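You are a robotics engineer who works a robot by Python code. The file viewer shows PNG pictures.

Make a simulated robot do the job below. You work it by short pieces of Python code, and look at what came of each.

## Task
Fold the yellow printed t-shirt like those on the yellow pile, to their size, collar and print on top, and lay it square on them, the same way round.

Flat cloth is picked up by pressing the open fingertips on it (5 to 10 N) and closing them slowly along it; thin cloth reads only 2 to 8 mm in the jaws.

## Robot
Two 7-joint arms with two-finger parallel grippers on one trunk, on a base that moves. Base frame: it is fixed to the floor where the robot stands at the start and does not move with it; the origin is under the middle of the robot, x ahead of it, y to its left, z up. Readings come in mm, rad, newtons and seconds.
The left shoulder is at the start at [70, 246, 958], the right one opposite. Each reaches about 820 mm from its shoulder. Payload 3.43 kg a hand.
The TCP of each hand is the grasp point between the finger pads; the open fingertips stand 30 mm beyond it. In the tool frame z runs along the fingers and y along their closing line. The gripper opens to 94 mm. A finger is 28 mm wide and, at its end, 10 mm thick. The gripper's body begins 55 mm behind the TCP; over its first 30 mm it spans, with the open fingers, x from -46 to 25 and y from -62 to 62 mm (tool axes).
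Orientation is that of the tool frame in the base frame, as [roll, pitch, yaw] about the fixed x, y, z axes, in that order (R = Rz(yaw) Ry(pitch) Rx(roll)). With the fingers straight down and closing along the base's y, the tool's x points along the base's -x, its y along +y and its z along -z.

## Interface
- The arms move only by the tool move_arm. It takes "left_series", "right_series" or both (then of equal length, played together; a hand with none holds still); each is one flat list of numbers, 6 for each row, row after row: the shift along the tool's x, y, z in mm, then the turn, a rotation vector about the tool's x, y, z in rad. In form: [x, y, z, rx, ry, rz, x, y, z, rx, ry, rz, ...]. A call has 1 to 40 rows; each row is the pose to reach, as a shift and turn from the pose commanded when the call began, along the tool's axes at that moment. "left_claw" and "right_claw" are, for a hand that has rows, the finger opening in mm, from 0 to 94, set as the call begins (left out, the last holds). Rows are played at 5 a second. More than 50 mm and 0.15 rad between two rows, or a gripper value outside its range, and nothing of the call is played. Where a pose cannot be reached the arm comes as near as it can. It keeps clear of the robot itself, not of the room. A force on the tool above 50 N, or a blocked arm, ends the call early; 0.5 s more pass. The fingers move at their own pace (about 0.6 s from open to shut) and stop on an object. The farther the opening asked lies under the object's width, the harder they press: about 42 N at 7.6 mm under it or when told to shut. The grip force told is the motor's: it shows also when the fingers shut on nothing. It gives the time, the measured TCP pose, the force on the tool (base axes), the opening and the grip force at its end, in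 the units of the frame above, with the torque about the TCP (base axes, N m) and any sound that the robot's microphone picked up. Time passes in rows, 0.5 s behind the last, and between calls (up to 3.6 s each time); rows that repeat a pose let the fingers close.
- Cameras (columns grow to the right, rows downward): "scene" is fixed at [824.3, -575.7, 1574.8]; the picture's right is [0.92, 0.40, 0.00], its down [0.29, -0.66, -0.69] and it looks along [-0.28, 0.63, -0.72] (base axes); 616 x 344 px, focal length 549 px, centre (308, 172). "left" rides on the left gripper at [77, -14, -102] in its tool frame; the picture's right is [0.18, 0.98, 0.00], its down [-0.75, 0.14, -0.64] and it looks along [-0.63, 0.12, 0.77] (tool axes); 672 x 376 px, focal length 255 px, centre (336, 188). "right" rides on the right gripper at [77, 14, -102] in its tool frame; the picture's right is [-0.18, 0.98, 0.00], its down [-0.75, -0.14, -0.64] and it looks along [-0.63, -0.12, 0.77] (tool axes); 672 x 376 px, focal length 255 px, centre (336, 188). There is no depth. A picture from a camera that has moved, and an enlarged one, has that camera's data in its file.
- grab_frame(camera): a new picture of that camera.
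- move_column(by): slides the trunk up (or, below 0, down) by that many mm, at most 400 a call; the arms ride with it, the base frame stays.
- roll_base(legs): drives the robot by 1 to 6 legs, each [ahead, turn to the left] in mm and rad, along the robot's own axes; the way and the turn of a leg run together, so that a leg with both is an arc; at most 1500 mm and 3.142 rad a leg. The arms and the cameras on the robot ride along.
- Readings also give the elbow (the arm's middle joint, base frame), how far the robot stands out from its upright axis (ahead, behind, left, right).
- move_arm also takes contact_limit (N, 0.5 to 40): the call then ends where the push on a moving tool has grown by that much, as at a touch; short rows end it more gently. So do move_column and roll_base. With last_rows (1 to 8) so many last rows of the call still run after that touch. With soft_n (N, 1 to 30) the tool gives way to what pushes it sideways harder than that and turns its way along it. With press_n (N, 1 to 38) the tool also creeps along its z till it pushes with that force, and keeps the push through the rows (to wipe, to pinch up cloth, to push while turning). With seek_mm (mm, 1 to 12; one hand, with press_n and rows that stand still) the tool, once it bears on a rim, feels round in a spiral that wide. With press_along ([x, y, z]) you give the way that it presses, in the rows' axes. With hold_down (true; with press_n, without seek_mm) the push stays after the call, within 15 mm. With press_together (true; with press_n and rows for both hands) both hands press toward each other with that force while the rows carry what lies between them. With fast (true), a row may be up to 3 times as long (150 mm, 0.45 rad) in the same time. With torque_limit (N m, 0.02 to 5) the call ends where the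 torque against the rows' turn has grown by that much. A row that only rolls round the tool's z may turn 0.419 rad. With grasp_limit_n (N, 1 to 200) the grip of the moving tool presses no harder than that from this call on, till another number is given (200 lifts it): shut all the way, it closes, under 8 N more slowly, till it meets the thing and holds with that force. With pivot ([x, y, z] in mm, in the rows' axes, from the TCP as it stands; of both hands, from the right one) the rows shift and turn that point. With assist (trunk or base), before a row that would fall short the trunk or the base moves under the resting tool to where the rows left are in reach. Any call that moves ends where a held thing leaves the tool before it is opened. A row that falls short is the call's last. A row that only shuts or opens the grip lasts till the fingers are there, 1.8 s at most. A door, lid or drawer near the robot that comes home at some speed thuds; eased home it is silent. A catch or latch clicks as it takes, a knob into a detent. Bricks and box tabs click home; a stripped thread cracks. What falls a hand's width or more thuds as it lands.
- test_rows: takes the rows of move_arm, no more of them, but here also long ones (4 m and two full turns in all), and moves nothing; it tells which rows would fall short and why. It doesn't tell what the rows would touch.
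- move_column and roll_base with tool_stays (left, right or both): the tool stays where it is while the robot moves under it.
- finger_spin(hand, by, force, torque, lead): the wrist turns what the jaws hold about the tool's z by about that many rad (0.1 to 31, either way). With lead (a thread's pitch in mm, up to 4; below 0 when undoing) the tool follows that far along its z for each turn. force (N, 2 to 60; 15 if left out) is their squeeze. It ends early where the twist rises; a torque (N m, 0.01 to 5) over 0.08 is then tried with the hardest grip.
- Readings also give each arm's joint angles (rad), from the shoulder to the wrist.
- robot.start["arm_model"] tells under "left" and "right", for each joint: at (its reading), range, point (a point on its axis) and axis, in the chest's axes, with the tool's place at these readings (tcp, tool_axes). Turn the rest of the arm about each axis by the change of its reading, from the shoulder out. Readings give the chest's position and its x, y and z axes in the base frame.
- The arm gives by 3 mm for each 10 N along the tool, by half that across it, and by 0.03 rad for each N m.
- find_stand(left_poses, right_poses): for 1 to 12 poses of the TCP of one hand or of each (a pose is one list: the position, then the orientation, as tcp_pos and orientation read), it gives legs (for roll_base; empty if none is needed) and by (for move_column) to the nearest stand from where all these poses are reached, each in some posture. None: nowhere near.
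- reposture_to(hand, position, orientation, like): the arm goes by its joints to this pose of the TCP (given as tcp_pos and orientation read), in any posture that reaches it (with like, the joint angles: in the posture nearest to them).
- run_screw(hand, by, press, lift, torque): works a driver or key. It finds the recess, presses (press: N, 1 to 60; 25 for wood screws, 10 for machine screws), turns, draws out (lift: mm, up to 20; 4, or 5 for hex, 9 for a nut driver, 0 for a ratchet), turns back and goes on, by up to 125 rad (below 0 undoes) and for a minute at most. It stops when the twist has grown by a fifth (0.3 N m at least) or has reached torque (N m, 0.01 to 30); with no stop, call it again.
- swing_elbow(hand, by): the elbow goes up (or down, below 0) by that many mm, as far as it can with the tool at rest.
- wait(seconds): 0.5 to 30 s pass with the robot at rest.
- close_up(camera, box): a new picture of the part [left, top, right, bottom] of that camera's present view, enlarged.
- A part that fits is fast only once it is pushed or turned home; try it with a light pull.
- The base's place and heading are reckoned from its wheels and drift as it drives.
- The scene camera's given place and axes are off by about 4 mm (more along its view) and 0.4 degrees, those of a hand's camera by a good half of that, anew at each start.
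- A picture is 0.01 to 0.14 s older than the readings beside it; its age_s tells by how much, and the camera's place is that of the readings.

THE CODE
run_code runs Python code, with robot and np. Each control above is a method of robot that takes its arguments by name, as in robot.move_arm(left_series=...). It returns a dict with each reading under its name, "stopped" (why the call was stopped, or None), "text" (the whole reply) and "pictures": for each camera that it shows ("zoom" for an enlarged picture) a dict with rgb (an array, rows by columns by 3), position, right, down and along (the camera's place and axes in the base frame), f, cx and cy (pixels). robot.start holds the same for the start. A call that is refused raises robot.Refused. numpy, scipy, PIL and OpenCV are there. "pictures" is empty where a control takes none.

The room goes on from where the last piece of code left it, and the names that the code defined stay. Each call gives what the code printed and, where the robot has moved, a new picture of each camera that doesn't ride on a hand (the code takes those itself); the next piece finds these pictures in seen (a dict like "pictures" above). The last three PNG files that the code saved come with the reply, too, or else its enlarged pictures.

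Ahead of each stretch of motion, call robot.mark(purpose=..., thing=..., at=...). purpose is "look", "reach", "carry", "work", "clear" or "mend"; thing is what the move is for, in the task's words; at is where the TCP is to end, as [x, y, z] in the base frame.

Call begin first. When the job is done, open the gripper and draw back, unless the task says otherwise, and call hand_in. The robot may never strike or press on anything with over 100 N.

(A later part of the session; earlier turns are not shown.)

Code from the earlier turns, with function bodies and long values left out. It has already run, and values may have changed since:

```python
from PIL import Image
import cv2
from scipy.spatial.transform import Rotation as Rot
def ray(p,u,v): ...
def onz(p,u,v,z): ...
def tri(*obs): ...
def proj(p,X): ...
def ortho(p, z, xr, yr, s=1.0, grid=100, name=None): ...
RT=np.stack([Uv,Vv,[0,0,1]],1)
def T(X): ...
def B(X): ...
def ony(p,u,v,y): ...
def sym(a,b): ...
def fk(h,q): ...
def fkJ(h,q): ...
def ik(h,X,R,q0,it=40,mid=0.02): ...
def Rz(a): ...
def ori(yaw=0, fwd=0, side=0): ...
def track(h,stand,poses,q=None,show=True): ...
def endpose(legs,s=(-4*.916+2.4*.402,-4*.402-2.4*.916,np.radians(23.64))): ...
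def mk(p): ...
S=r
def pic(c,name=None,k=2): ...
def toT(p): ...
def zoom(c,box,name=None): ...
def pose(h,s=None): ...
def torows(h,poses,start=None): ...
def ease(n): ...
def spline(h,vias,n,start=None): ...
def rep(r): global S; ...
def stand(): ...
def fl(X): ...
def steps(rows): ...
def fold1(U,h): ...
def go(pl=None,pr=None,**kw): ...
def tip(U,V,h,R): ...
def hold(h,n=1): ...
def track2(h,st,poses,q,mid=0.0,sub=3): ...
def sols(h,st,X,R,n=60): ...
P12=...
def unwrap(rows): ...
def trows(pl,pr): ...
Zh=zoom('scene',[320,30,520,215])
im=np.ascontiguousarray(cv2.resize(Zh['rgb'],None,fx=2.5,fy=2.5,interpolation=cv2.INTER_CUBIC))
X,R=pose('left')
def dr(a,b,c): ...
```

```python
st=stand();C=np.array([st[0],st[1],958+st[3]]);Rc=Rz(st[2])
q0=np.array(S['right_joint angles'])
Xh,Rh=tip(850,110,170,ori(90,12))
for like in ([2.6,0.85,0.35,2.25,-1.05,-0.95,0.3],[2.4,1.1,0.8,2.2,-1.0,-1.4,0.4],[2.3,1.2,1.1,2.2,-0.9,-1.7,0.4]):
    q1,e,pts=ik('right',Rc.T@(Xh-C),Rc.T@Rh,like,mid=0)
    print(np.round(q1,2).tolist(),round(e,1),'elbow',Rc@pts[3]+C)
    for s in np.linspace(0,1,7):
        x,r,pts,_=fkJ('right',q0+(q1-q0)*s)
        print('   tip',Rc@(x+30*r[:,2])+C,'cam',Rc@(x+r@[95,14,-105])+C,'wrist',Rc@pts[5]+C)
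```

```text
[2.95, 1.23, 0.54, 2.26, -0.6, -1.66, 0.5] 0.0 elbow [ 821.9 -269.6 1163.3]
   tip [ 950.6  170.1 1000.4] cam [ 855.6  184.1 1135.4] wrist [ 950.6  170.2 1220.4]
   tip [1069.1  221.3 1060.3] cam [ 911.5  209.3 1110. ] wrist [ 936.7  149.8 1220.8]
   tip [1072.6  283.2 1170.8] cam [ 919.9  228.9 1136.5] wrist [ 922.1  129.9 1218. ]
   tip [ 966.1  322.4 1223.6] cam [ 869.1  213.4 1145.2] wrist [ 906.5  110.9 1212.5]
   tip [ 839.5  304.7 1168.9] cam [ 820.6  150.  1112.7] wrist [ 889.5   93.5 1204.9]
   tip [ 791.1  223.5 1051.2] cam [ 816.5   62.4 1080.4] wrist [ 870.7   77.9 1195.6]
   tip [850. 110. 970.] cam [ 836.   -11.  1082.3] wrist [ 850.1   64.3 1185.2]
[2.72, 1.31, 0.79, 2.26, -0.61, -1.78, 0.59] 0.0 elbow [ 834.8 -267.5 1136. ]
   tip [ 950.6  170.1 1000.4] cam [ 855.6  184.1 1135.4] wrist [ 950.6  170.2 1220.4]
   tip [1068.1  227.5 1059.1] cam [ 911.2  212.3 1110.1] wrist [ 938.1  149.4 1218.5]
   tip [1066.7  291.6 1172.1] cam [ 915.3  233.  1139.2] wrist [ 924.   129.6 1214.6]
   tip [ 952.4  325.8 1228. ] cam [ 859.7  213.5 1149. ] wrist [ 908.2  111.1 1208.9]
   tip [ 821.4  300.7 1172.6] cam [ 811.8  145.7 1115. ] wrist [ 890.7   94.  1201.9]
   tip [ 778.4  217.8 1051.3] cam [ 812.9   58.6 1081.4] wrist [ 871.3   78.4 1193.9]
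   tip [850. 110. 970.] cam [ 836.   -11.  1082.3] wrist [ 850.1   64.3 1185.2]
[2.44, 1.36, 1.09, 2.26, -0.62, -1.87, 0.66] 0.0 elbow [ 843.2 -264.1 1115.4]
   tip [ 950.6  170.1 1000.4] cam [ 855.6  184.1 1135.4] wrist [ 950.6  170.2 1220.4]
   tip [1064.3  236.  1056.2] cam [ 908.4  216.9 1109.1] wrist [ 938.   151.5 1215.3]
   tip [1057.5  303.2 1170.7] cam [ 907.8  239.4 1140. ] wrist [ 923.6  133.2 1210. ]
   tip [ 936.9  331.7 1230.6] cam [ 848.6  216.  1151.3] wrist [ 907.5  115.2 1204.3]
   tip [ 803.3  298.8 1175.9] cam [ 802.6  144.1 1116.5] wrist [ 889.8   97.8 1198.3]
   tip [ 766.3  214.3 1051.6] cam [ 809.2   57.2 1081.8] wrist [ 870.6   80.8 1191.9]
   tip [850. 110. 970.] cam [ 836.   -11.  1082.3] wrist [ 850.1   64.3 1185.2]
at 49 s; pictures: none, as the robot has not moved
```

```python
def oriF(yaw,side,fwd):
    # lean about the hand's closing axis first (fwd), then about the line between the hands (side)
    return ori(yaw,fwd,side)
def show(h,tag,os_):
    for o in os_: print(' ',h,tag,np.round(o[0],2).tolist(),round(o[1],1),'el',o[2])
stA=stand()
def rest(h,q,stB,lean):
    Vg=134 if h=='right' else 266
    o=track2(h,stA,[tip(837,Vg,3,ori(90,lean)),tip(837,Vg,120,ori(90,lean)),tip(837,Vg,215,ori(90,lean))],q,sub=5,mid=0.003);show(h,'A',o)
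    Uf=1001+(-66 if h=='right' else 66)
    o=track2(h,stB,[tip(Uf,-205,280,ori(0,lean,-5)),tip(Uf,-120,160,ori(0,lean,-20)),tip(Uf,-22,75,ori(0,lean,-35))],o[-1][0],sub=8,mid=0.003);show(h,'B',o)
qroll=track2('right',stA,[tip(860,100,150,ori(-90)),tip(837,100,100,ori(-170)),tip(837,100,50,ori(140,12)),tip(837,134,30,ori(90,12))],S['right_joint angles'],sub=8,mid=0.003)[-1][0]
ql=track2('left',stA,[tip(837,290,100,ori(90,-3))],S['left_joint angles'],sub=8,mid=0.003)[-1][0]
for stB in [(480,70,-32,200),(470,70,-45,200)]:
    print(stB)
    rest('right',qroll,stB,12);print();rest('right',[2.72,1.31,0.79,2.26,-0.61,-1.78,0.59],stB,12);print();rest('left',ql,stB,-3)
```

```text
(480, 70, -32, 200)
  right A [1.78, 1.33, 1.22, 2.34, 1.05, 1.45, 2.9] 0.0 el [ 862.7 -242.8 1067.7]
  right A [2.0, 1.33, 1.38, 2.31, 1.23, 1.77, 2.75] 0.0 el [ 859.5 -244.2 1094.3]
  right A [2.17, 1.24, 1.49, 2.17, 1.31, 2.02, 2.62] 0.0 el [ 860.8 -229.7 1125.3]
  right B [1.68, 0.27, 1.83, 1.49, 0.69, 2.18, 2.98] 3.3 el [ 624.2 -367.7 1196.6]
  right B [1.35, -0.03, 1.79, 1.5, -0.01, 2.44, 2.98] 0.3 el [ 669.4 -292.9 1102.2]
  right B [1.18, -0.38, 1.57, 1.1, -0.35, 2.51, 2.98] 52.6 el [ 682.8 -187.5 1060.7]

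  right A [2.3, 1.22, 0.66, 2.34, -1.24, -1.24, 0.53] 0.0 el [ 861.8 -231.2 1118.4]
  right A [2.57, 1.24, 0.78, 2.31, -0.8, -1.56, 0.57] 0.0 el [ 845.7 -247.3 1143. ]
  right A [2.72, 1.16, 0.89, 2.17, -0.47, -1.78, 0.62] 0.0 el [ 833.9 -243.1 1176. ]
  right B [2.33, 0.17, 1.03, 1.49, -0.55, -1.43, 0.91] 0.0 el [ 582.9 -313.1 1346.7]
  right B [2.28, -0.25, 0.93, 1.5, -0.75, -1.29, 1.21] 0.0 el [ 645.9 -212.9 1322.8]
  right B [1.56, -0.38, 1.24, 1.12, -1.2, -2.11, 1.74] 79.7 el [ 698.6 -199.1 1145. ]

  left A [2.09, -0.38, 0.69, 1.11, -0.09, -1.22, 2.08] 7.7 el [ 536.4  328.6 1168.5]
  left A [2.27, -0.32, 0.82, 1.07, 0.03, -1.49, 2.17] 0.0 el [ 512.9  324.7 1214.2]
  left A [2.34, -0.32, 0.9, 0.89, 0.17, -1.81, 2.28] 0.0 el [ 503.4  315.7 1230.9]
  left B [2.06, 0.02, 0.83, 0.68, -0.04, -1.84, 1.6] 0.0 el [ 886.7   89.1 1277.6]
  left B [2.16, 0.54, 0.73, 1.49, -0.48, -1.03, 1.31] 0.0 el [ 932.8  234.6 1282.6]
  left B [2.04, 1.03, 0.68, 1.77, -0.69, -0.68, 0.92] 0.0 el [ 929.9  360.3 1213.1]
(470, 70, -45, 200)
  right A [1.78, 1.33, 1.22, 2.34, 1.05, 1.45, 2.9] 0.0 el [ 862.7 -242.8 1067.7]
  right A [2.0, 1.33, 1.38, 2.31, 1.23, 1.77, 2.75] 0.0 el [ 859.5 -244.2 1094.3]
  right A [2.17, 1.24, 1.49, 2.17, 1.31, 2.02, 2.62] 0.0 el [ 860.8 -229.7 1125.3]
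  right B [1.84, -0.1, 1.64, 1.11, 1.02, 1.91, 2.96] 0.0 el [ 580.7 -305.5 1237.1]
  right B [1.42, -0.36, 1.72, 1.16, 0.19, 2.19, 2.98] 0.8 el [ 620.1 -243.5 1124.7]
  right B [1.15, -0.38, 1.52, 0.95, -0.28, 2.37, 2.97] 225.9 el [ 607.2 -224.  1052.4]

  right A [2.3, 1.22, 0.66, 2.34, -1.24, -1.24, 0.53] 0.0 el [ 861.8 -231.2 1118.4]
  right A [2.57, 1.24, 0.78, 2.31, -0.8, -1.56, 0.57] 0.0 el [ 845.7 -247.3 1143. ]
  right A [2.72, 1.16, 0.89, 2.17, -0.47, -1.78, 0.62] 0.0 el [ 833.9 -243.1 1176. ]
  right B [2.22, -0.17, 1.13, 1.11, -0.46, -1.5, 0.75] 0.0 el [ 563.3 -263.4 1316.7]
  right B [2.06, -0.38, 1.13, 1.17, -0.86, -1.49, 1.14] 40.9 el [ 605.2 -225.8 1267.4]
  right B [1.21, -0.38, 1.47, 0.95, -1.58, -2.33, 1.62] 226.0 el [ 611.  -227.9 1065.2]

  left A [2.09, -0.38, 0.69, 1.11, -0.09, -1.22, 2.08] 7.7 el [ 536.4  328.6 1168.5]
  left A [2.27, -0.32, 0.82, 1.07, 0.03, -1.49, 2.17] 0.0 el [ 512.9  324.7 1214.2]
  left A [2.34, -0.32, 0.9, 0.89, 0.17, -1.81, 2.28] 0.0 el [ 503.4  315.7 1230.9]
  left B [2.29, 0.42, 0.68, 1.13, -0.17, -1.66, 1.63] 0.0 el [ 920.8  110.  1319. ]
  left B [2.38, 0.92, 0.53, 1.72, -0.66, -1.04, 1.42] 0.0 el [ 954.4  247.2 1276.3]
  left B [2.53, 1.61, 0.33, 1.92, -1.03, -0.96, 1.16] 0.0 el [ 914.1  384.  1140.9]
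at 49 s; pictures: none, as the robot has not moved
```

```python
qR=np.array([2.72,1.16,0.89,2.17,-0.47,-1.78,0.62]);qL=np.array([2.34,-0.32,0.9,0.89,0.17,-1.81,2.28])
def lay(h): 
    Uf,lean=(935,12) if h=='right' else (1067,-3)
    return [tip(Uf,-200,285,ori(0,lean,-15)),tip(Uf,-120,165,ori(0,lean,-20)),tip(Uf,-22,75,ori(0,lean,-22))]
for dz in (100,170):
  for hd in (-15,-22,-28):
    for U0,V0 in ((470,40),(495,65)):
        stB=(U0,V0,hd,dz)
        a=track2('right',stB,lay('right'),qR,sub=5,mid=0.003);b=track2('left',stB,lay('left'),qL,sub=5,mid=0.003)
        print(stB,'R err',[round(o[1]) for o in a],'q2',round(a[-1][0][1],2),'q4',round(min(o[0][3] for o in a),2),'| L err',[round(o[1]) for o in b],'q4',round(b[0][0][3],2),'leg',round(np.hypot(597-U0,V0+241)))
```

```text
(470, 40, -15, 100) R err [0, 0, 0] q2 -0.28 q4 1.5 | L err [45, 0, 0] q4 0.35 leg 308
(495, 65, -15, 100) R err [0, 0, 0] q2 -0.18 q4 1.67 | L err [54, 186, 368] q4 0.05 leg 323
(470, 40, -22, 100) R err [0, 0, 10] q2 -0.38 q4 1.36 | L err [17, 0, 0] q4 0.43 leg 308
(495, 65, -22, 100) R err [0, 0, 0] q2 -0.32 q4 1.54 | L err [15, 0, 0] q4 0.42 leg 323
(470, 40, -28, 100) R err [0, 0, 41] q2 -0.38 q4 1.24 | L err [0, 0, 0] q4 0.58 leg 308
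(495, 65, -28, 100) R err [0, 0, 12] q2 -0.38 q4 1.43 | L err [0, 0, 0] q4 0.6 leg 323
(470, 40, -15, 170) R err [0, 0, 0] q2 -0.33 q4 1.48 | L err [20, 222, 414] q4 0.12 leg 308
(495, 65, -15, 170) R err [0, 0, 0] q2 -0.23 q4 1.66 | L err [26, 195, 409] q4 0.15 leg 323
(470, 40, -22, 170) R err [0, 0, 19] q2 -0.38 q4 1.34 | L err [0, 0, 0] q4 0.54 leg 308
(495, 65, -22, 170) R err [0, 0, 0] q2 -0.37 q4 1.53 | L err [0, 0, 0] q4 0.57 leg 323
(470, 40, -28, 170) R err [0, 0, 46] q2 -0.38 q4 1.23 | L err [0, 0, 0] q4 0.87 leg 308
(495, 65, -28, 170) R err [0, 0, 22] q2 -0.38 q4 1.42 | L err [0, 0, 0] q4 0.88 leg 323
at 49 s; pictures: none, as the robot has not moved
```

```python
Xh,Rh=tip(837,118,150,ori(90,12))
q1,e,pts=ik('right',Rc.T@(Xh-C),Rc.T@Rh,[2.75,1.22,0.65,2.3,-0.7,-1.6,0.5],mid=0)
tips=[]
for s in np.linspace(0,1,41):
    x,r,pts,_=fkJ('right',q0+(q1-q0)*s)
    for c in ([14,25,30],[-14,25,30],[14,-25,30],[-14,-25,30],[-46,62,-55],[-46,-62,-55],[102,14,-110]): tips.append(Rc@(x+r@np.array(c))+C)
tips=np.array(tips);XL=pose('left')[0]
dl=min(np.linalg.norm(tips-(XL+[0,0,z]),axis=1).min() for z in range(-30,240,15))
print(np.round(q1,2).tolist(),e,'maxU',tips[:,0].max(),'minz',tips[:,2].min(),'to left axis',dl)
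if tips[:,0].max()<1110 and dl>105:
    robot.mark(purpose='reach',thing='yellow printed t-shirt, middle fold line',at=fl((837,128,833)))
    r=robot.reposture_to(hand='right',position=fl(Xh),orientation=[float(v) for v in Rot.from_matrix(RT@Rh).as_euler('xyz')],like=[float(v) for v in q1]);rep(r)
    P13={c:toT(pic(c,c+'.png')) for c in ['right']}
```

```text
[2.8, 1.25, 0.65, 2.31, -0.68, -1.63, 0.55] 4.351650961244187e-13 maxU 1098.5119747839549 minz 947.0892245853279 to left axis 68.45970008601796
at 49 s; pictures: none, as the robot has not moved
```

```python
def swing(Xh,Rh,like):
    q1,e,pts=ik('right',Rc.T@(Xh-C),Rc.T@Rh,like,mid=0)
    tips=[]
    for s in np.linspace(0,1,41):
        x,r,pts,_=fkJ('right',q0+(q1-q0)*s)
        for c in ([14,25,30],[-14,25,30],[14,-25,30],[-14,-25,30],[-46,62,-55],[-46,-62,-55],[102,14,-110]): tips.append(Rc@(x+r@np.array(c))+C)
    tips=np.array(tips)
    dl=min(np.linalg.norm(tips-(XL+[0,0,z]),axis=1).min() for z in range(-30,240,15))
    return q1,e,tips[:,0].max(),tips[:,2].min(),dl
for U,V,h in ((850,70,130),(870,70,130),(850,40,130),(880,100,130),(860,90,100)):
    for like in ([2.8,0.9,0.3,2.3,-0.8,-1.1,0.3],[2.75,1.22,0.65,2.3,-0.7,-1.6,0.5]):
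        o=swing(*tip(U,V,h,ori(90,12)),like);print((U,V,h),np.round(o[0],2).tolist(),np.array(o[1:]))
```

```text
(850, 70, 130) [2.95, 0.16, -0.23, 2.44, 0.21, -0.92, -0.77] [ 165.2 1041.5  827.   120.1]
(850, 70, 130) [2.94, 1.59, 0.52, 2.39, -0.71, -1.95, 0.64] [   0.  1114.9  927.1  100.4]
(870, 70, 130) [2.95, 0.16, -0.25, 2.37, 0.22, -0.9, -0.83] [ 134.  1050.6  839.   142. ]
(870, 70, 130) [2.92, 1.57, 0.53, 2.33, -0.73, -1.93, 0.57] [   0.  1121.3  927.1  117.3]
(850, 40, 130) [2.95, -0.25, -0.42, 2.45, 0.81, -1.02, -1.35] [ 101.9 1011.   834.4  147.8]
(850, 40, 130) [2.92, 1.81, 0.62, 2.43, -0.61, -2.25, 0.77] [   0.  1116.1  927.1  114.2]
(880, 100, 130) [2.95, 1.29, 0.4, 2.24, -0.74, -1.6, 0.4] [   0.  1119.9  927.1  127.2]
(880, 100, 130) [2.79, 1.36, 0.58, 2.24, -0.75, -1.69, 0.46] [   0.  1118.3  927.1  118. ]
(860, 90, 100) [2.95, 0.75, -0.08, 2.39, -0.55, -1.01, -0.06] [ 132.8 1093.4  816.5  128.4]
(860, 90, 100) [2.79, 1.47, 0.53, 2.35, -0.86, -1.71, 0.51] [   0.  1118.8  897.1  108.9]
at 49 s; pictures: none, as the robot has not moved
```

```python
pr=spline('right',[tip(880,85,165,ori(0))],5)
q0=track2('right',stand(),pr,S['right_joint angles'],sub=2)[-1][0];print(np.round(q0,2).tolist())
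Xh,Rh=tip(850,95,135,ori(90,12));like=[2.8,1.35,0.6,2.3,-0.75,-1.7,0.55]
o=swing(Xh,Rh,like);print(np.round(o[0],2).tolist(),np.array(o[1:]))
if o[1]<1 and o[2]<1085 and o[4]>110:
    robot.mark(purpose='reach',thing='yellow printed t-shirt, middle fold line',at=fl((837,128,833)))
    go(None,pr)
    q0=np.array(S['right_joint angles']);o=swing(Xh,Rh,like);print(np.array(o[1:]))
    r=robot.reposture_to(hand='right',position=fl(Xh),orientation=[float(v) for v in Rot.from_matrix(RT@Rh).as_euler('xyz')],like=[float(v) for v in o[0]]);rep(r)
    P13={c:toT(pic(c,c+'.png')) for c in ['right']}
```

```text
[2.42, 1.27, 1.05, 2.14, 1.21, 2.1, -2.29]
[2.83, 1.41, 0.59, 2.34, -0.73, -1.75, 0.56] [   0.  1031.8  932.1   63.7]
at 49 s; pictures: none, as the robot has not moved
```

```python
q0=np.array(S['right_joint angles']);res=[]
for U in (840,865,890):
  for V in (50,90,130):
    for h in (130,220):
      for lean in (0,12):
        for like in ([2.9,1.1,0.4,2.3,-0.7,-1.3,0.4],[2.75,1.22,0.65,2.3,-0.7,-1.6,0.5]):
            o=swing(*tip(U,V,h,ori(90,lean)),like)
            if o[1]<1: res.append((min(1147-o[2],o[4]-50),U,V,h,lean,o))
res.sort(key=lambda r:-r[0])
for r_ in res[:8]: print(round(r_[0]),r_[1:5],np.round(r_[5][0],2).tolist(),np.array(r_[5][2:]))
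print('wall/table joint',[onz(P12['right'],u,v,800) for u,v in ((430,173),(600,149),(225,203))])
```

```text
47 (890, 130, 220, 0) [2.88, 0.78, 0.52, 1.92, -0.27, -1.74, 0.32] [1099.8 1000.1  108.2]
47 (865, 90, 130, 0) [2.93, 0.98, 0.37, 2.21, -0.57, -1.57, 0.38] [1100.1  930.    99.2]
44 (890, 130, 220, 0) [2.76, 0.9, 0.7, 1.92, -0.32, -1.87, 0.46] [1100.9 1000.1   94.4]
44 (890, 90, 220, 0) [2.95, 0.98, 0.53, 2.0, -0.31, -1.9, 0.43] [1103.1 1000.3  101.4]
44 (890, 90, 220, 0) [2.86, 1.04, 0.64, 2.0, -0.33, -1.98, 0.51] [1103.2 1000.3   93.5]
43 (890, 130, 130, 0) [2.75, 0.84, 0.47, 2.04, -0.53, -1.5, 0.3] [1103.9  930.   115.8]
43 (865, 130, 130, 0) [2.78, 0.83, 0.48, 2.12, -0.53, -1.48, 0.35] [1095.   930.    92.8]
43 (865, 50, 220, 12) [2.95, 1.51, 0.77, 2.23, -0.35, -2.2, 0.73] [1104.4 1000.3   96.4]
wall/table joint [array([1144.2,  289.9,  800. ]), array([1144.9,  539.6,  800. ]), array([1145.7,  -66.3,  800. ])]
at 49 s; pictures: none, as the robot has not moved
```

```python
Xh,Rh=tip(866,100,130,ori(90,0))
o=swing(Xh,Rh,[2.87,0.96,0.43,2.19,-0.56,-1.57,0.38]);print(np.round(o[0],2).tolist(),np.array(o[1:]))
if o[1]<1 and o[2]<1104 and o[4]>90:
    robot.mark(purpose='reach',thing='yellow printed t-shirt, middle fold line',at=fl((837,128,833)))
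    r=robot.reposture_to(hand='right',position=fl(Xh),orientation=[float(v) for v in Rot.from_matrix(RT@Rh).as_euler('xyz')],like=[float(v) for v in o[0]]);rep(r)
    P13={c:toT(pic(c,c+'.png')) for c in ['right']}
    P13['left']=toT(pic('left'))
    Image.fromarray(np.hstack([ortho(P13[c],813,(570,1130),(50,350),1.6,50) for c in ('left','right')])).save('o1.png')
```

```text
[2.87, 0.96, 0.42, 2.19, -0.57, -1.57, 0.39] [   0.  1099.5  930.    96.9]
t 53.1 stopped None {}
left [ 690.4  273.3 1000. ] z-axis [0.0, -0.01, -1.0] yaw 39.8 F [-0.5 -0.2  1.1] w 28.5 g 0.0 elbow [ 387.4  368.8 1304. ] [2.637, 0.098, 0.942, 1.806, -0.12, -1.346, 1.421]
right [866.   99.9 959.6] z-axis [0.0, 0.0, -1.0] yaw 90.1 F [-0.5  0.8 -0.5] w 28.2 g 0.1 elbow [ 827.2 -229.9 1202. ] [2.805, 1.031, 0.506, 2.189, -0.595, -1.642, 0.454]
chest [ 389.9   31.4 1058. ] hd 42.3
at 53 s; pictures: scene, right.png, o1.png
```

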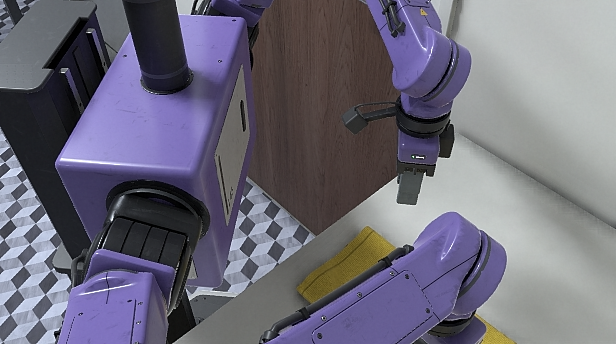

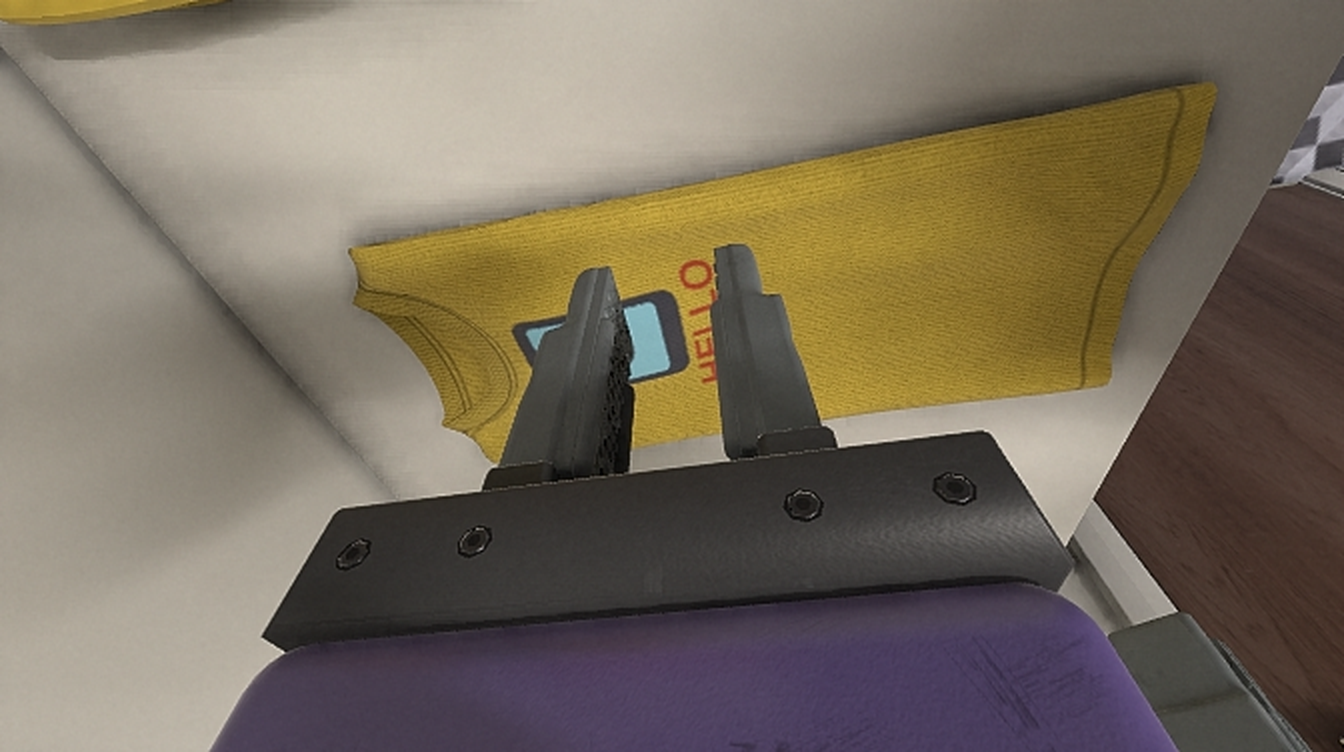

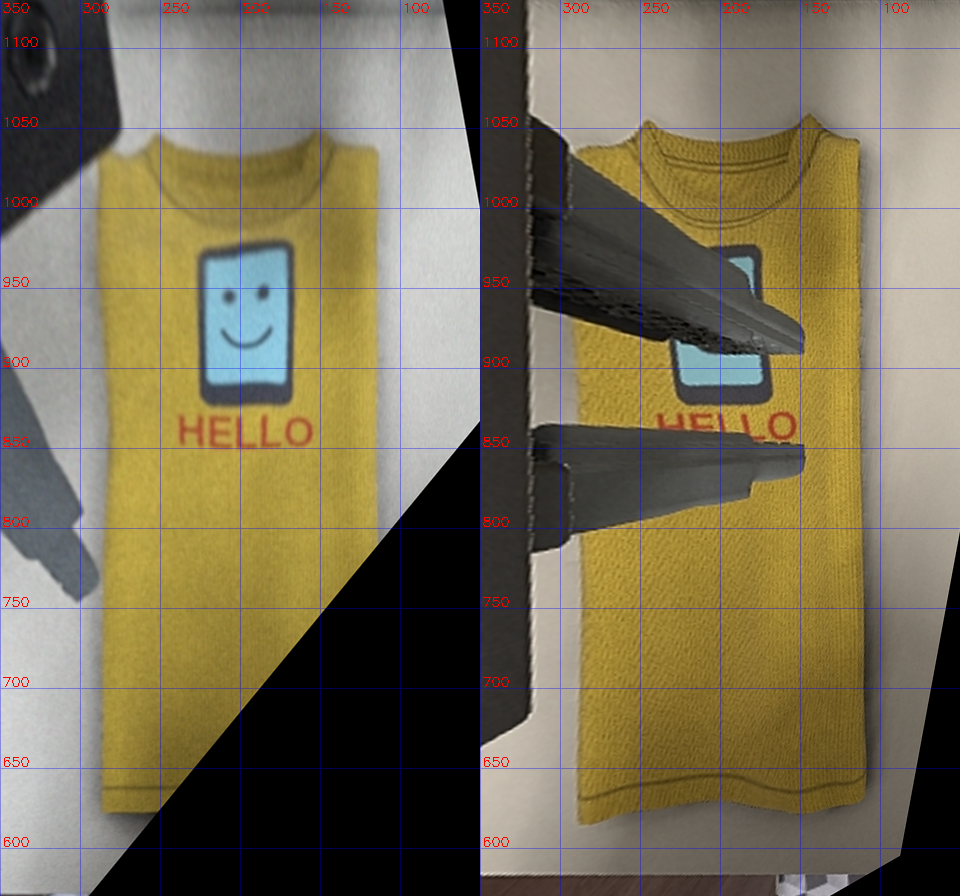

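```python
RL,RR=ori(90,-3),ori(90,12)
pl=spline('left',[tip(790,292,115,ori(75,-2)),tip(838,272,50,RL),tip(838,264,12,RL)],11)+[tip(838,264,h,RL) for h in(6.5,3.2)]
pr=spline('right',[tip(845,120,60,ori(90,10)),tip(838,131,30,RR),tip(838,134,14,RR)],9)+[tip(838,134,h,RR) for h in(11,9,7,5.2)]
print(steps(torows('left',pl)),steps(torows('right',pr)))
t=trows(pl,pr);print(t)
if t.startswith('every'):
    go(pl,pr,left_claw=62,right_claw=62)
    P14={c:toT(pic(c,c+'.png')) for c in ['left','right']}
```

```text
(35.8, 0.128) (17.0, 0.038)
every row is in reach
t 56.2 stopped None {"left joints allow a turn about the tool's z of": [5.76, -0.698], "right joints allow a turn about the tool's z of": [4.538, -3.491]}
left [837.4 266.2 835. ] z-axis [0.0, -0.05, -1.0] yaw 90.1 F [-1.1  0.5  7.2] w 62.3 g 0.1 elbow [ 536.3  355.6 1148. ] [1.977, -0.29, 0.881, 1.101, -0.358, -1.311, 2.238]
right [838.  128.3 836.8] z-axis [-0.0, 0.2, -0.98] yaw 90.0 F [-0.5  1.1  4.5] w 62.0 g 0.0 elbow [ 860.1 -225.3 1136. ] [2.403, 1.168, 0.567, 2.33, -1.204, -1.192, 0.503]
chest [ 389.2   31.3 1058.4] hd 42.3
at 59 s; pictures: scene, left.png, right.png
```

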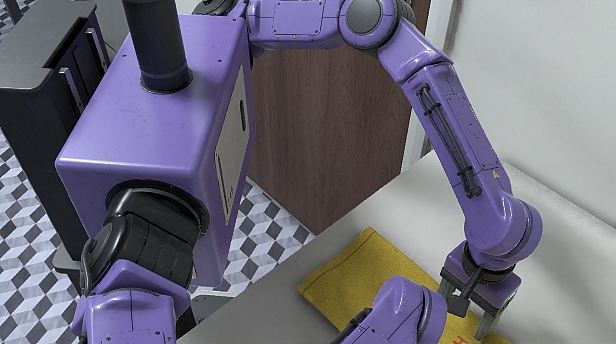

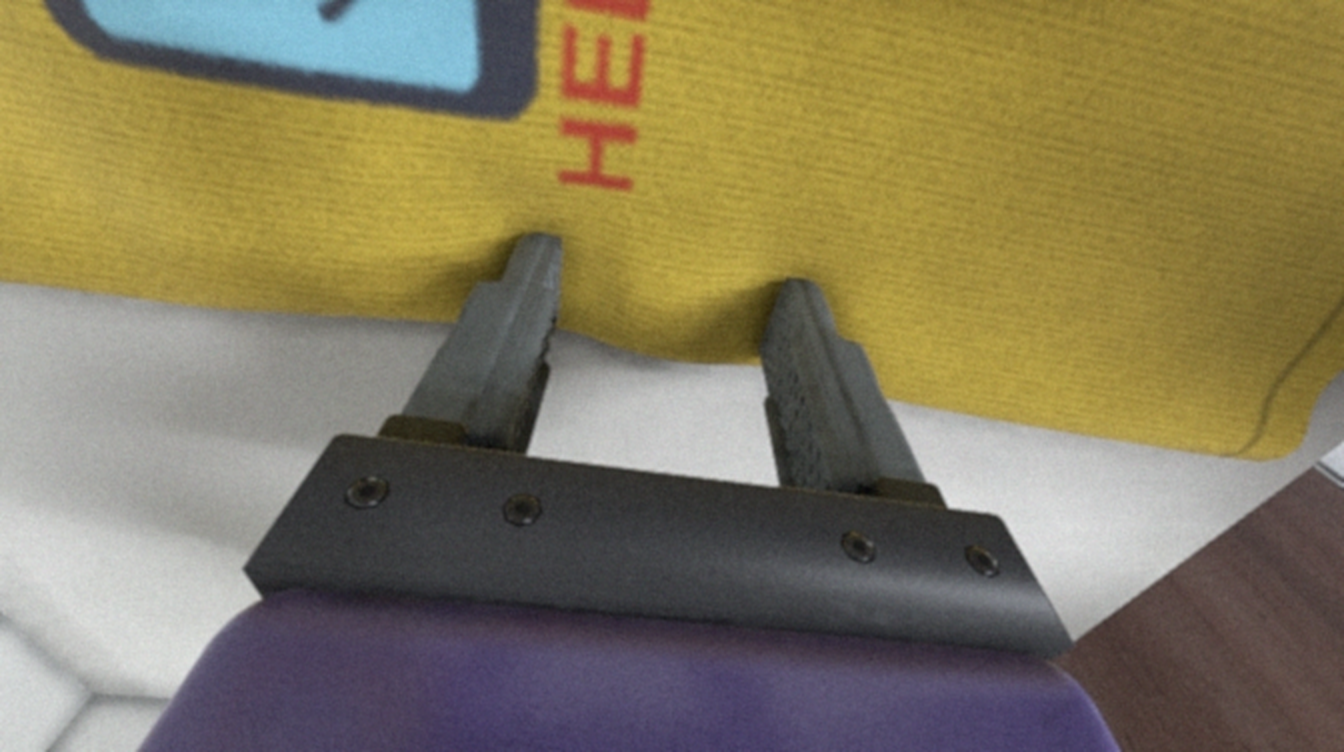

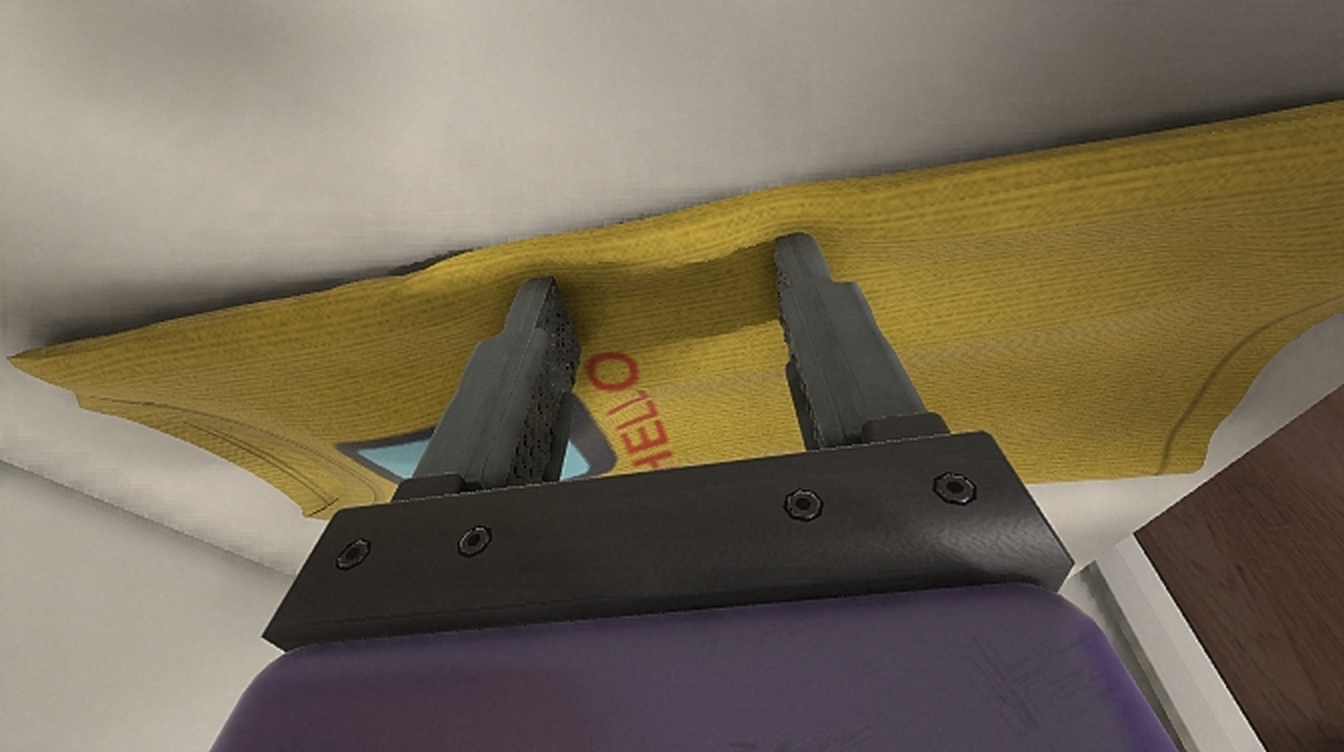

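```python
robot.mark(purpose='work',thing='yellow printed t-shirt, pinch the middle fold line',at=fl((838,128,836)))
r=robot.move_arm(left_series=[0]*6*6,right_series=[0,0,0.8,0,0,0]*6,left_claw=0,right_claw=0,press_n=7.5,grasp_limit_n=30);rep(r)
P15={c:toT(pic(c,c+'.png')) for c in ['left','right']}
Za=zoom('right',[240,60,440,180],'za.png')
```

```text
t 62.3 stopped None {'left_mean force': [-0.77, -0.15, 7.25], 'right_mean force': [-0.18, 0.6, 7.52], "left joints allow a turn about the tool's z of": [5.76, -0.698], "right joints allow a turn about the tool's z of": [4.538, -3.491]}
left [836.9 265.7 835.1] z-axis [0.0, -0.05, -1.0] yaw 90.5 F [-0.5 -0.6  7.3] w 7.4 g 29.3 elbow [ 535.4  355.2 1149. ] [1.981, -0.291, 0.878, 1.107, -0.354, -1.304, 2.243]
right [837.1 127.9 836.4] z-axis [0.0, 0.21, -0.98] yaw 90.1 F [-0.6  1.5  7.8] w 6.8 g 29.6 elbow [ 859.1 -227.9 1135. ] [2.405, 1.175, 0.562, 2.335, -1.218, -1.185, 0.503]
chest [ 388.6   31.  1058.3] hd 42.3
at 62 s; pictures: scene, left.png, right.png, za.png
```

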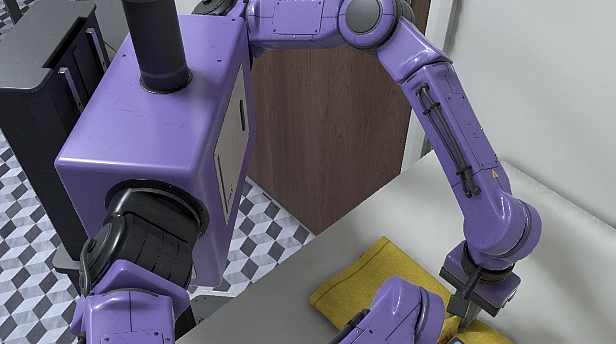

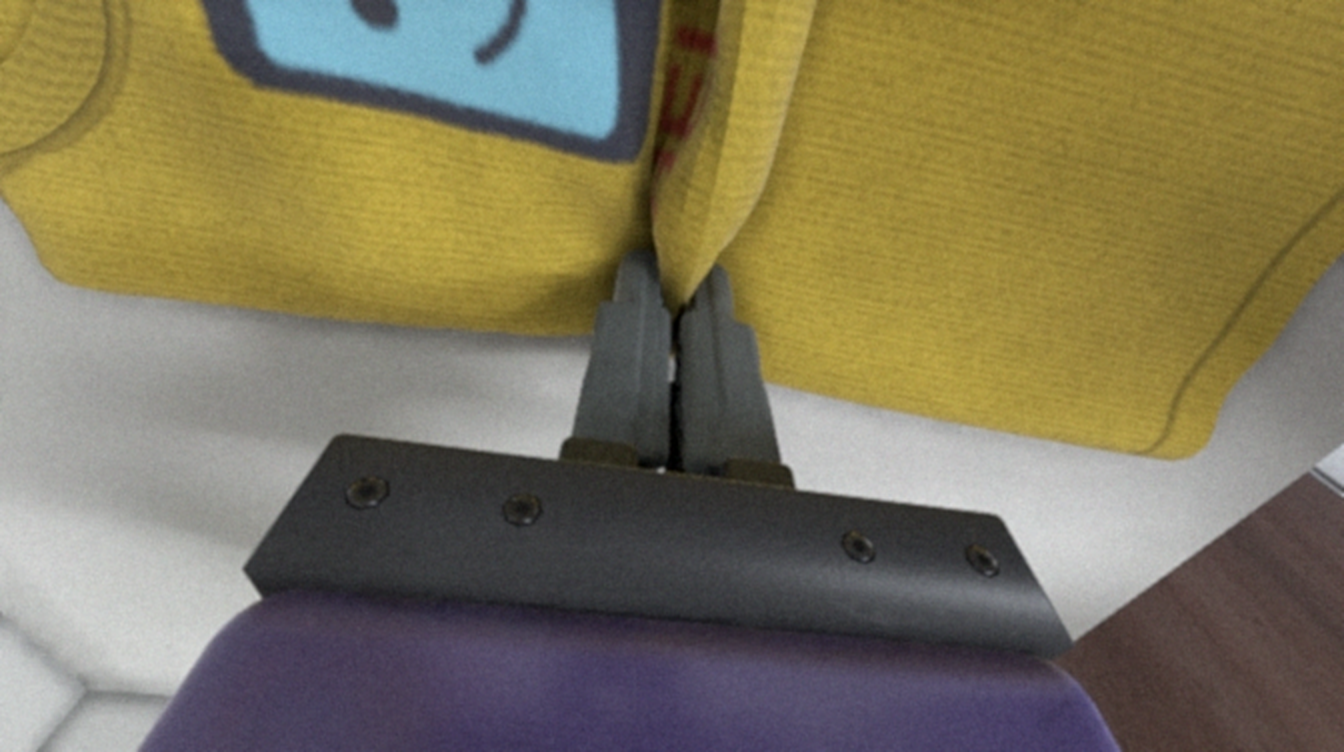

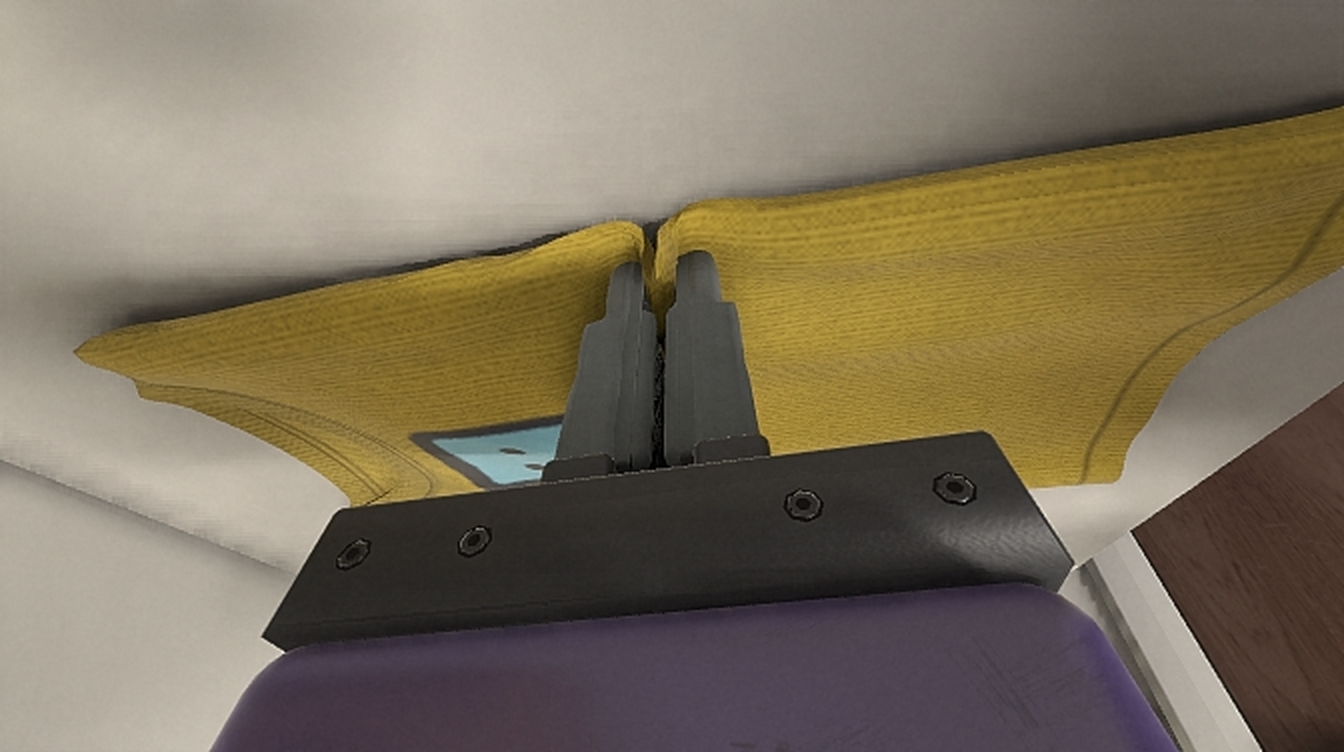

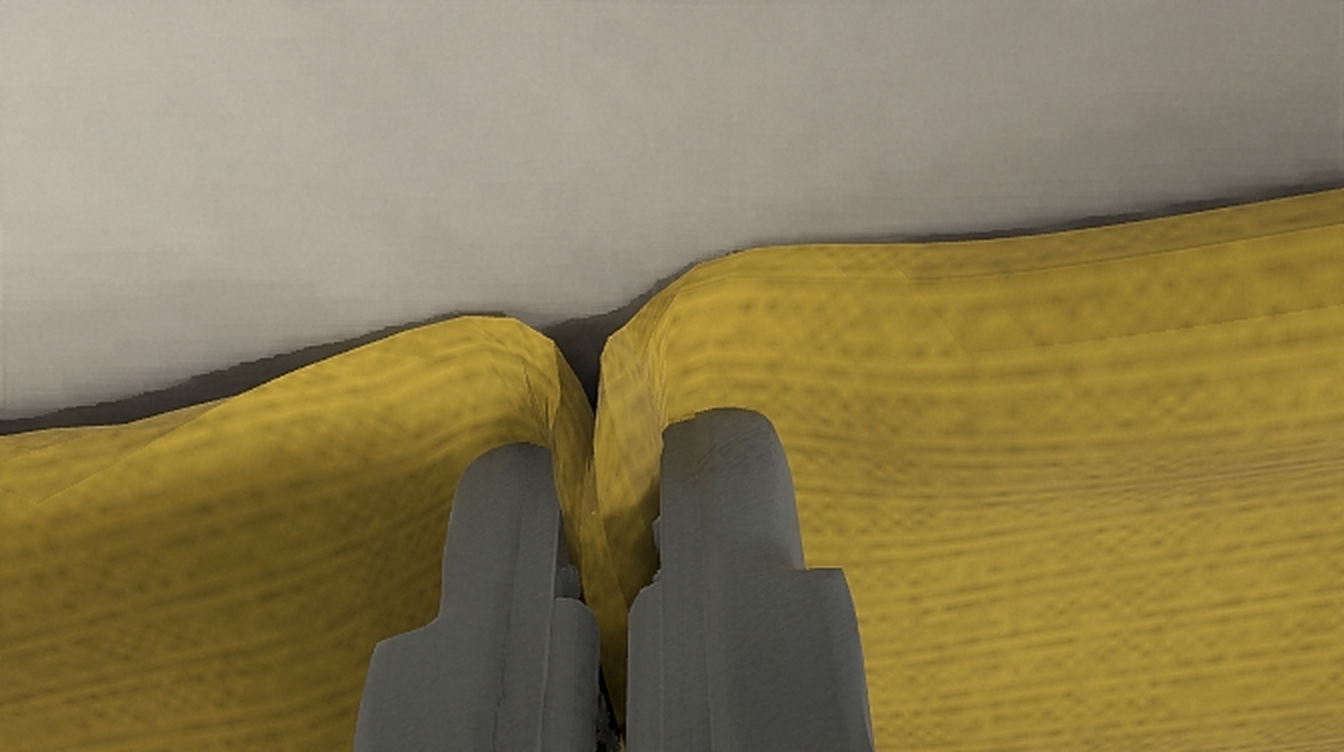

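```python
robot.mark(purpose='work',thing='yellow printed t-shirt, fold in half',at=fl((838,128,1072)))
XL,RLm=pose('left');XR,RRm=pose('right')
pl=spline('left',[(XL+[6,0.5,120],RLm),(XL+[6,0.5,238],RLm)],16)
pr=spline('right',[(XR+[6,-0.5,120],RRm),(XR+[6,-0.5,238],RRm)],16)
t=trows(pl,pr);print(t)
if t.startswith('every'):
    go(pl,pr)
    P16={c:toT(pic(c,c+'.png')) for c in ['left','right']}
    Za=zoom('right',[230,0,450,170],'za.png')
```

```text
every row is in reach
t 66.0 stopped None {"left joints allow a turn about the tool's z of": [6.109, 0.0], "right joints allow a turn about the tool's z of": [2.443, -4.538]}
left [ 845.   266.6 1069.8] z-axis [0.0, -0.05, -1.0] yaw 90.5 F [ 0.3 -0.6  1. ] w 7.4 g 28.9 elbow [ 516.   324.8 1209. ] [2.217, -0.311, 1.131, 0.737, 0.021, -2.018, 2.457]
right [ 844.9  128.7 1071.3] z-axis [-0.0, 0.21, -0.98] yaw 90.1 F [ 0.3  1.1 -0.4] w 6.8 g 28.5 elbow [ 835.8 -237.1 1179. ] [2.677, 1.138, 0.99, 2.094, -0.396, -1.88, 0.646]
chest [ 390.2   31.5 1057.8] hd 42.3
at 67 s; pictures: scene, left.png, right.png, za.png
```

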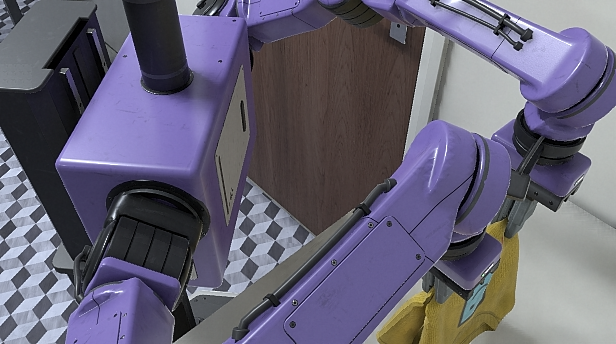

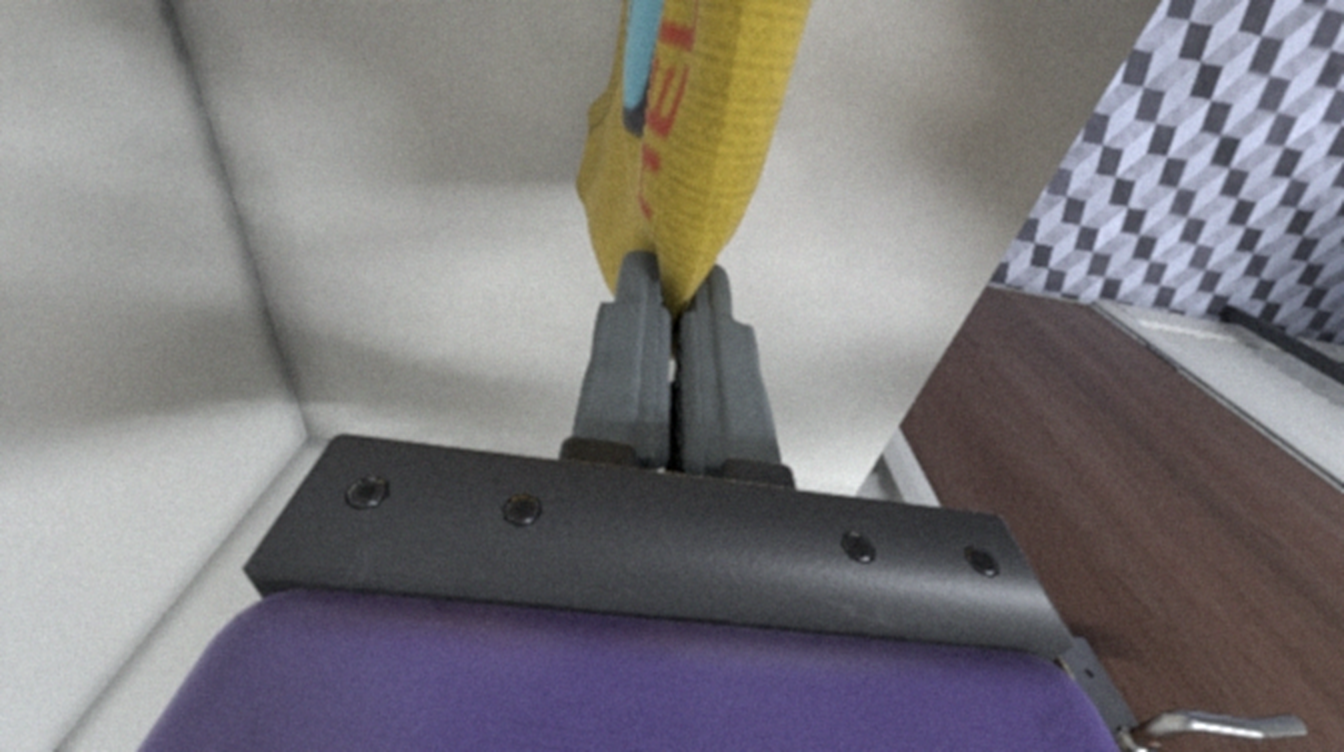

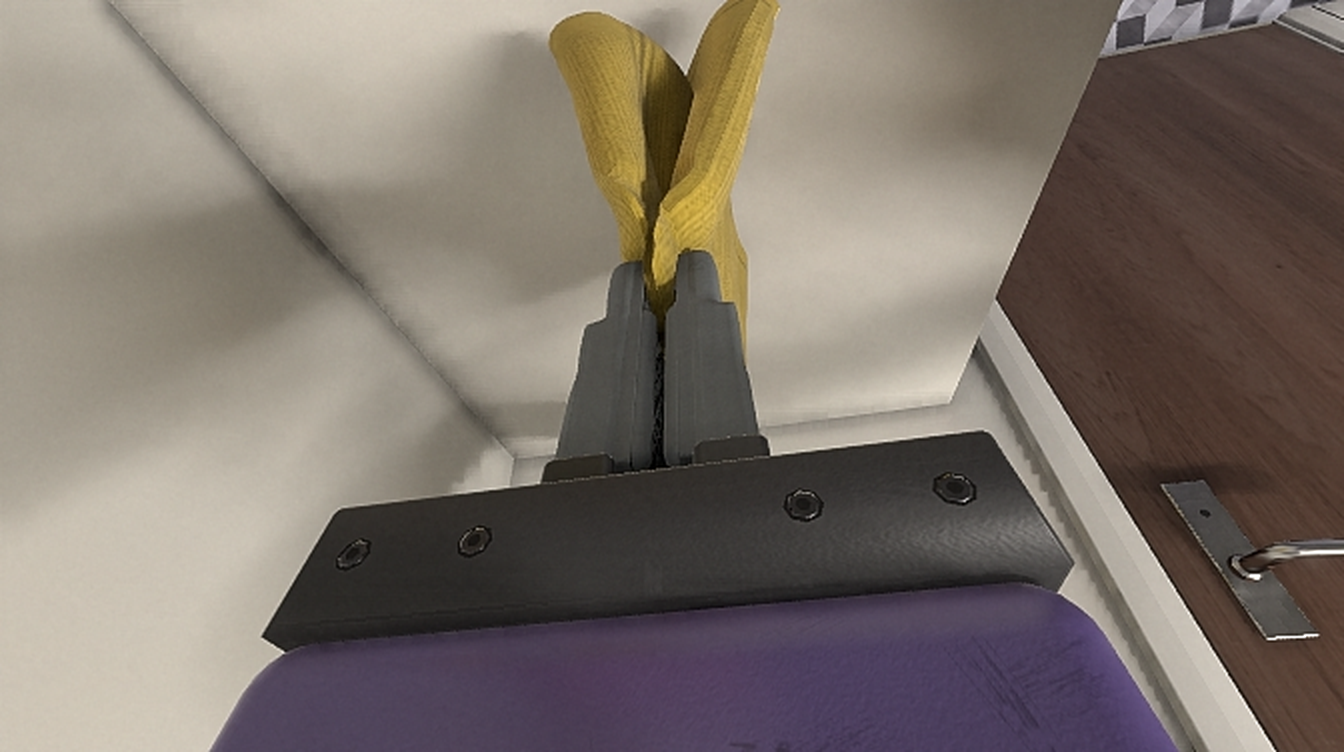

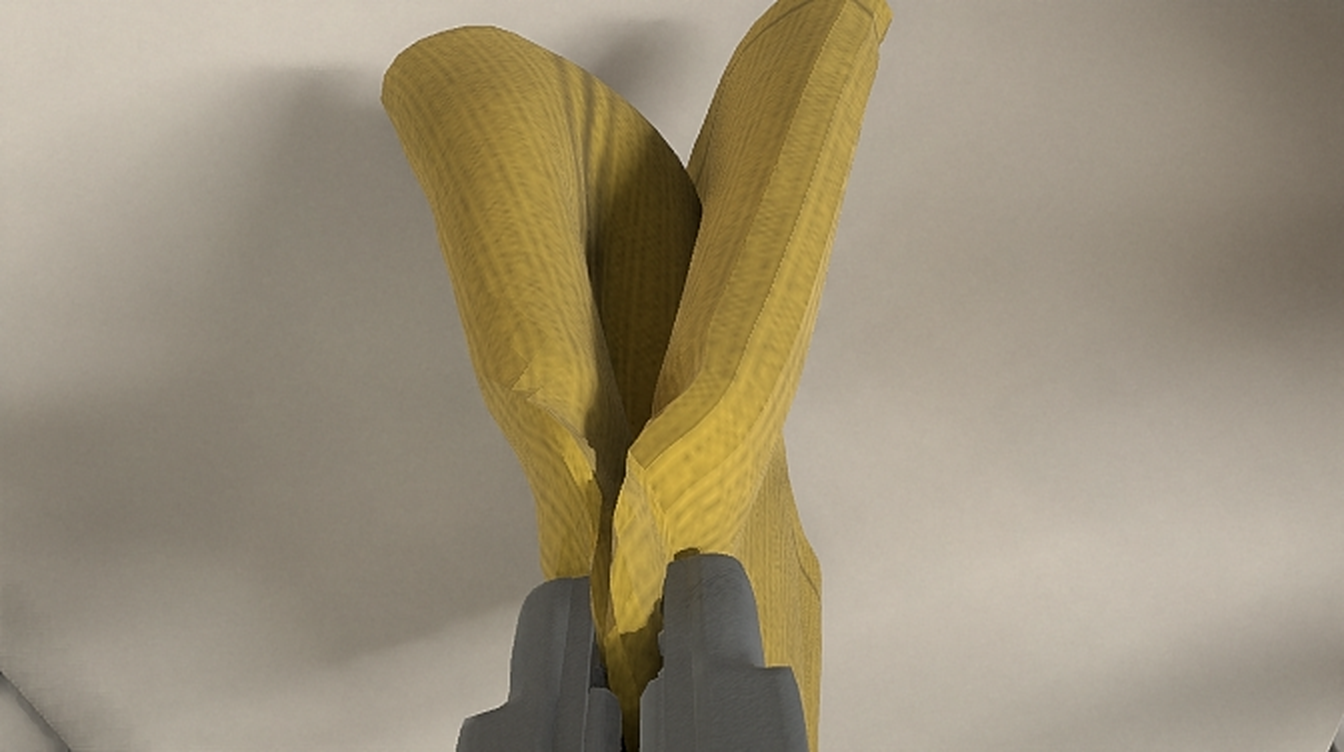

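```python
p=P16['right']
for n,(u,v,z) in dict(collar_outer=(276,20,890),collar_in=(295,6,890),hem_outer=(390,2,885),hem_in=(360,8,885),hem_far=(373,135,885)).items(): print(n,onz(p,u,v,z))
p=P16['left']
for n,(u,v,z) in dict(collar_far=(288,92,890),c2=(295,55,875)).items(): print(n,onz(p,u,v,z))
Z=zoom('scene',[360,190,560,344],'z.png')
```

```text
collar_outer [889.9 111.9 890. ]
collar_in [869.8 104.8 890. ]
hem_outer [786.4 119.3 885. ]
hem_in [813.4 118.7 885. ]
hem_far [811.5 269.8 885. ]
collar_far [892.1 287.8 890. ]
c2 [889.7 253.1 875. ]
at 67 s; pictures: z.png
```

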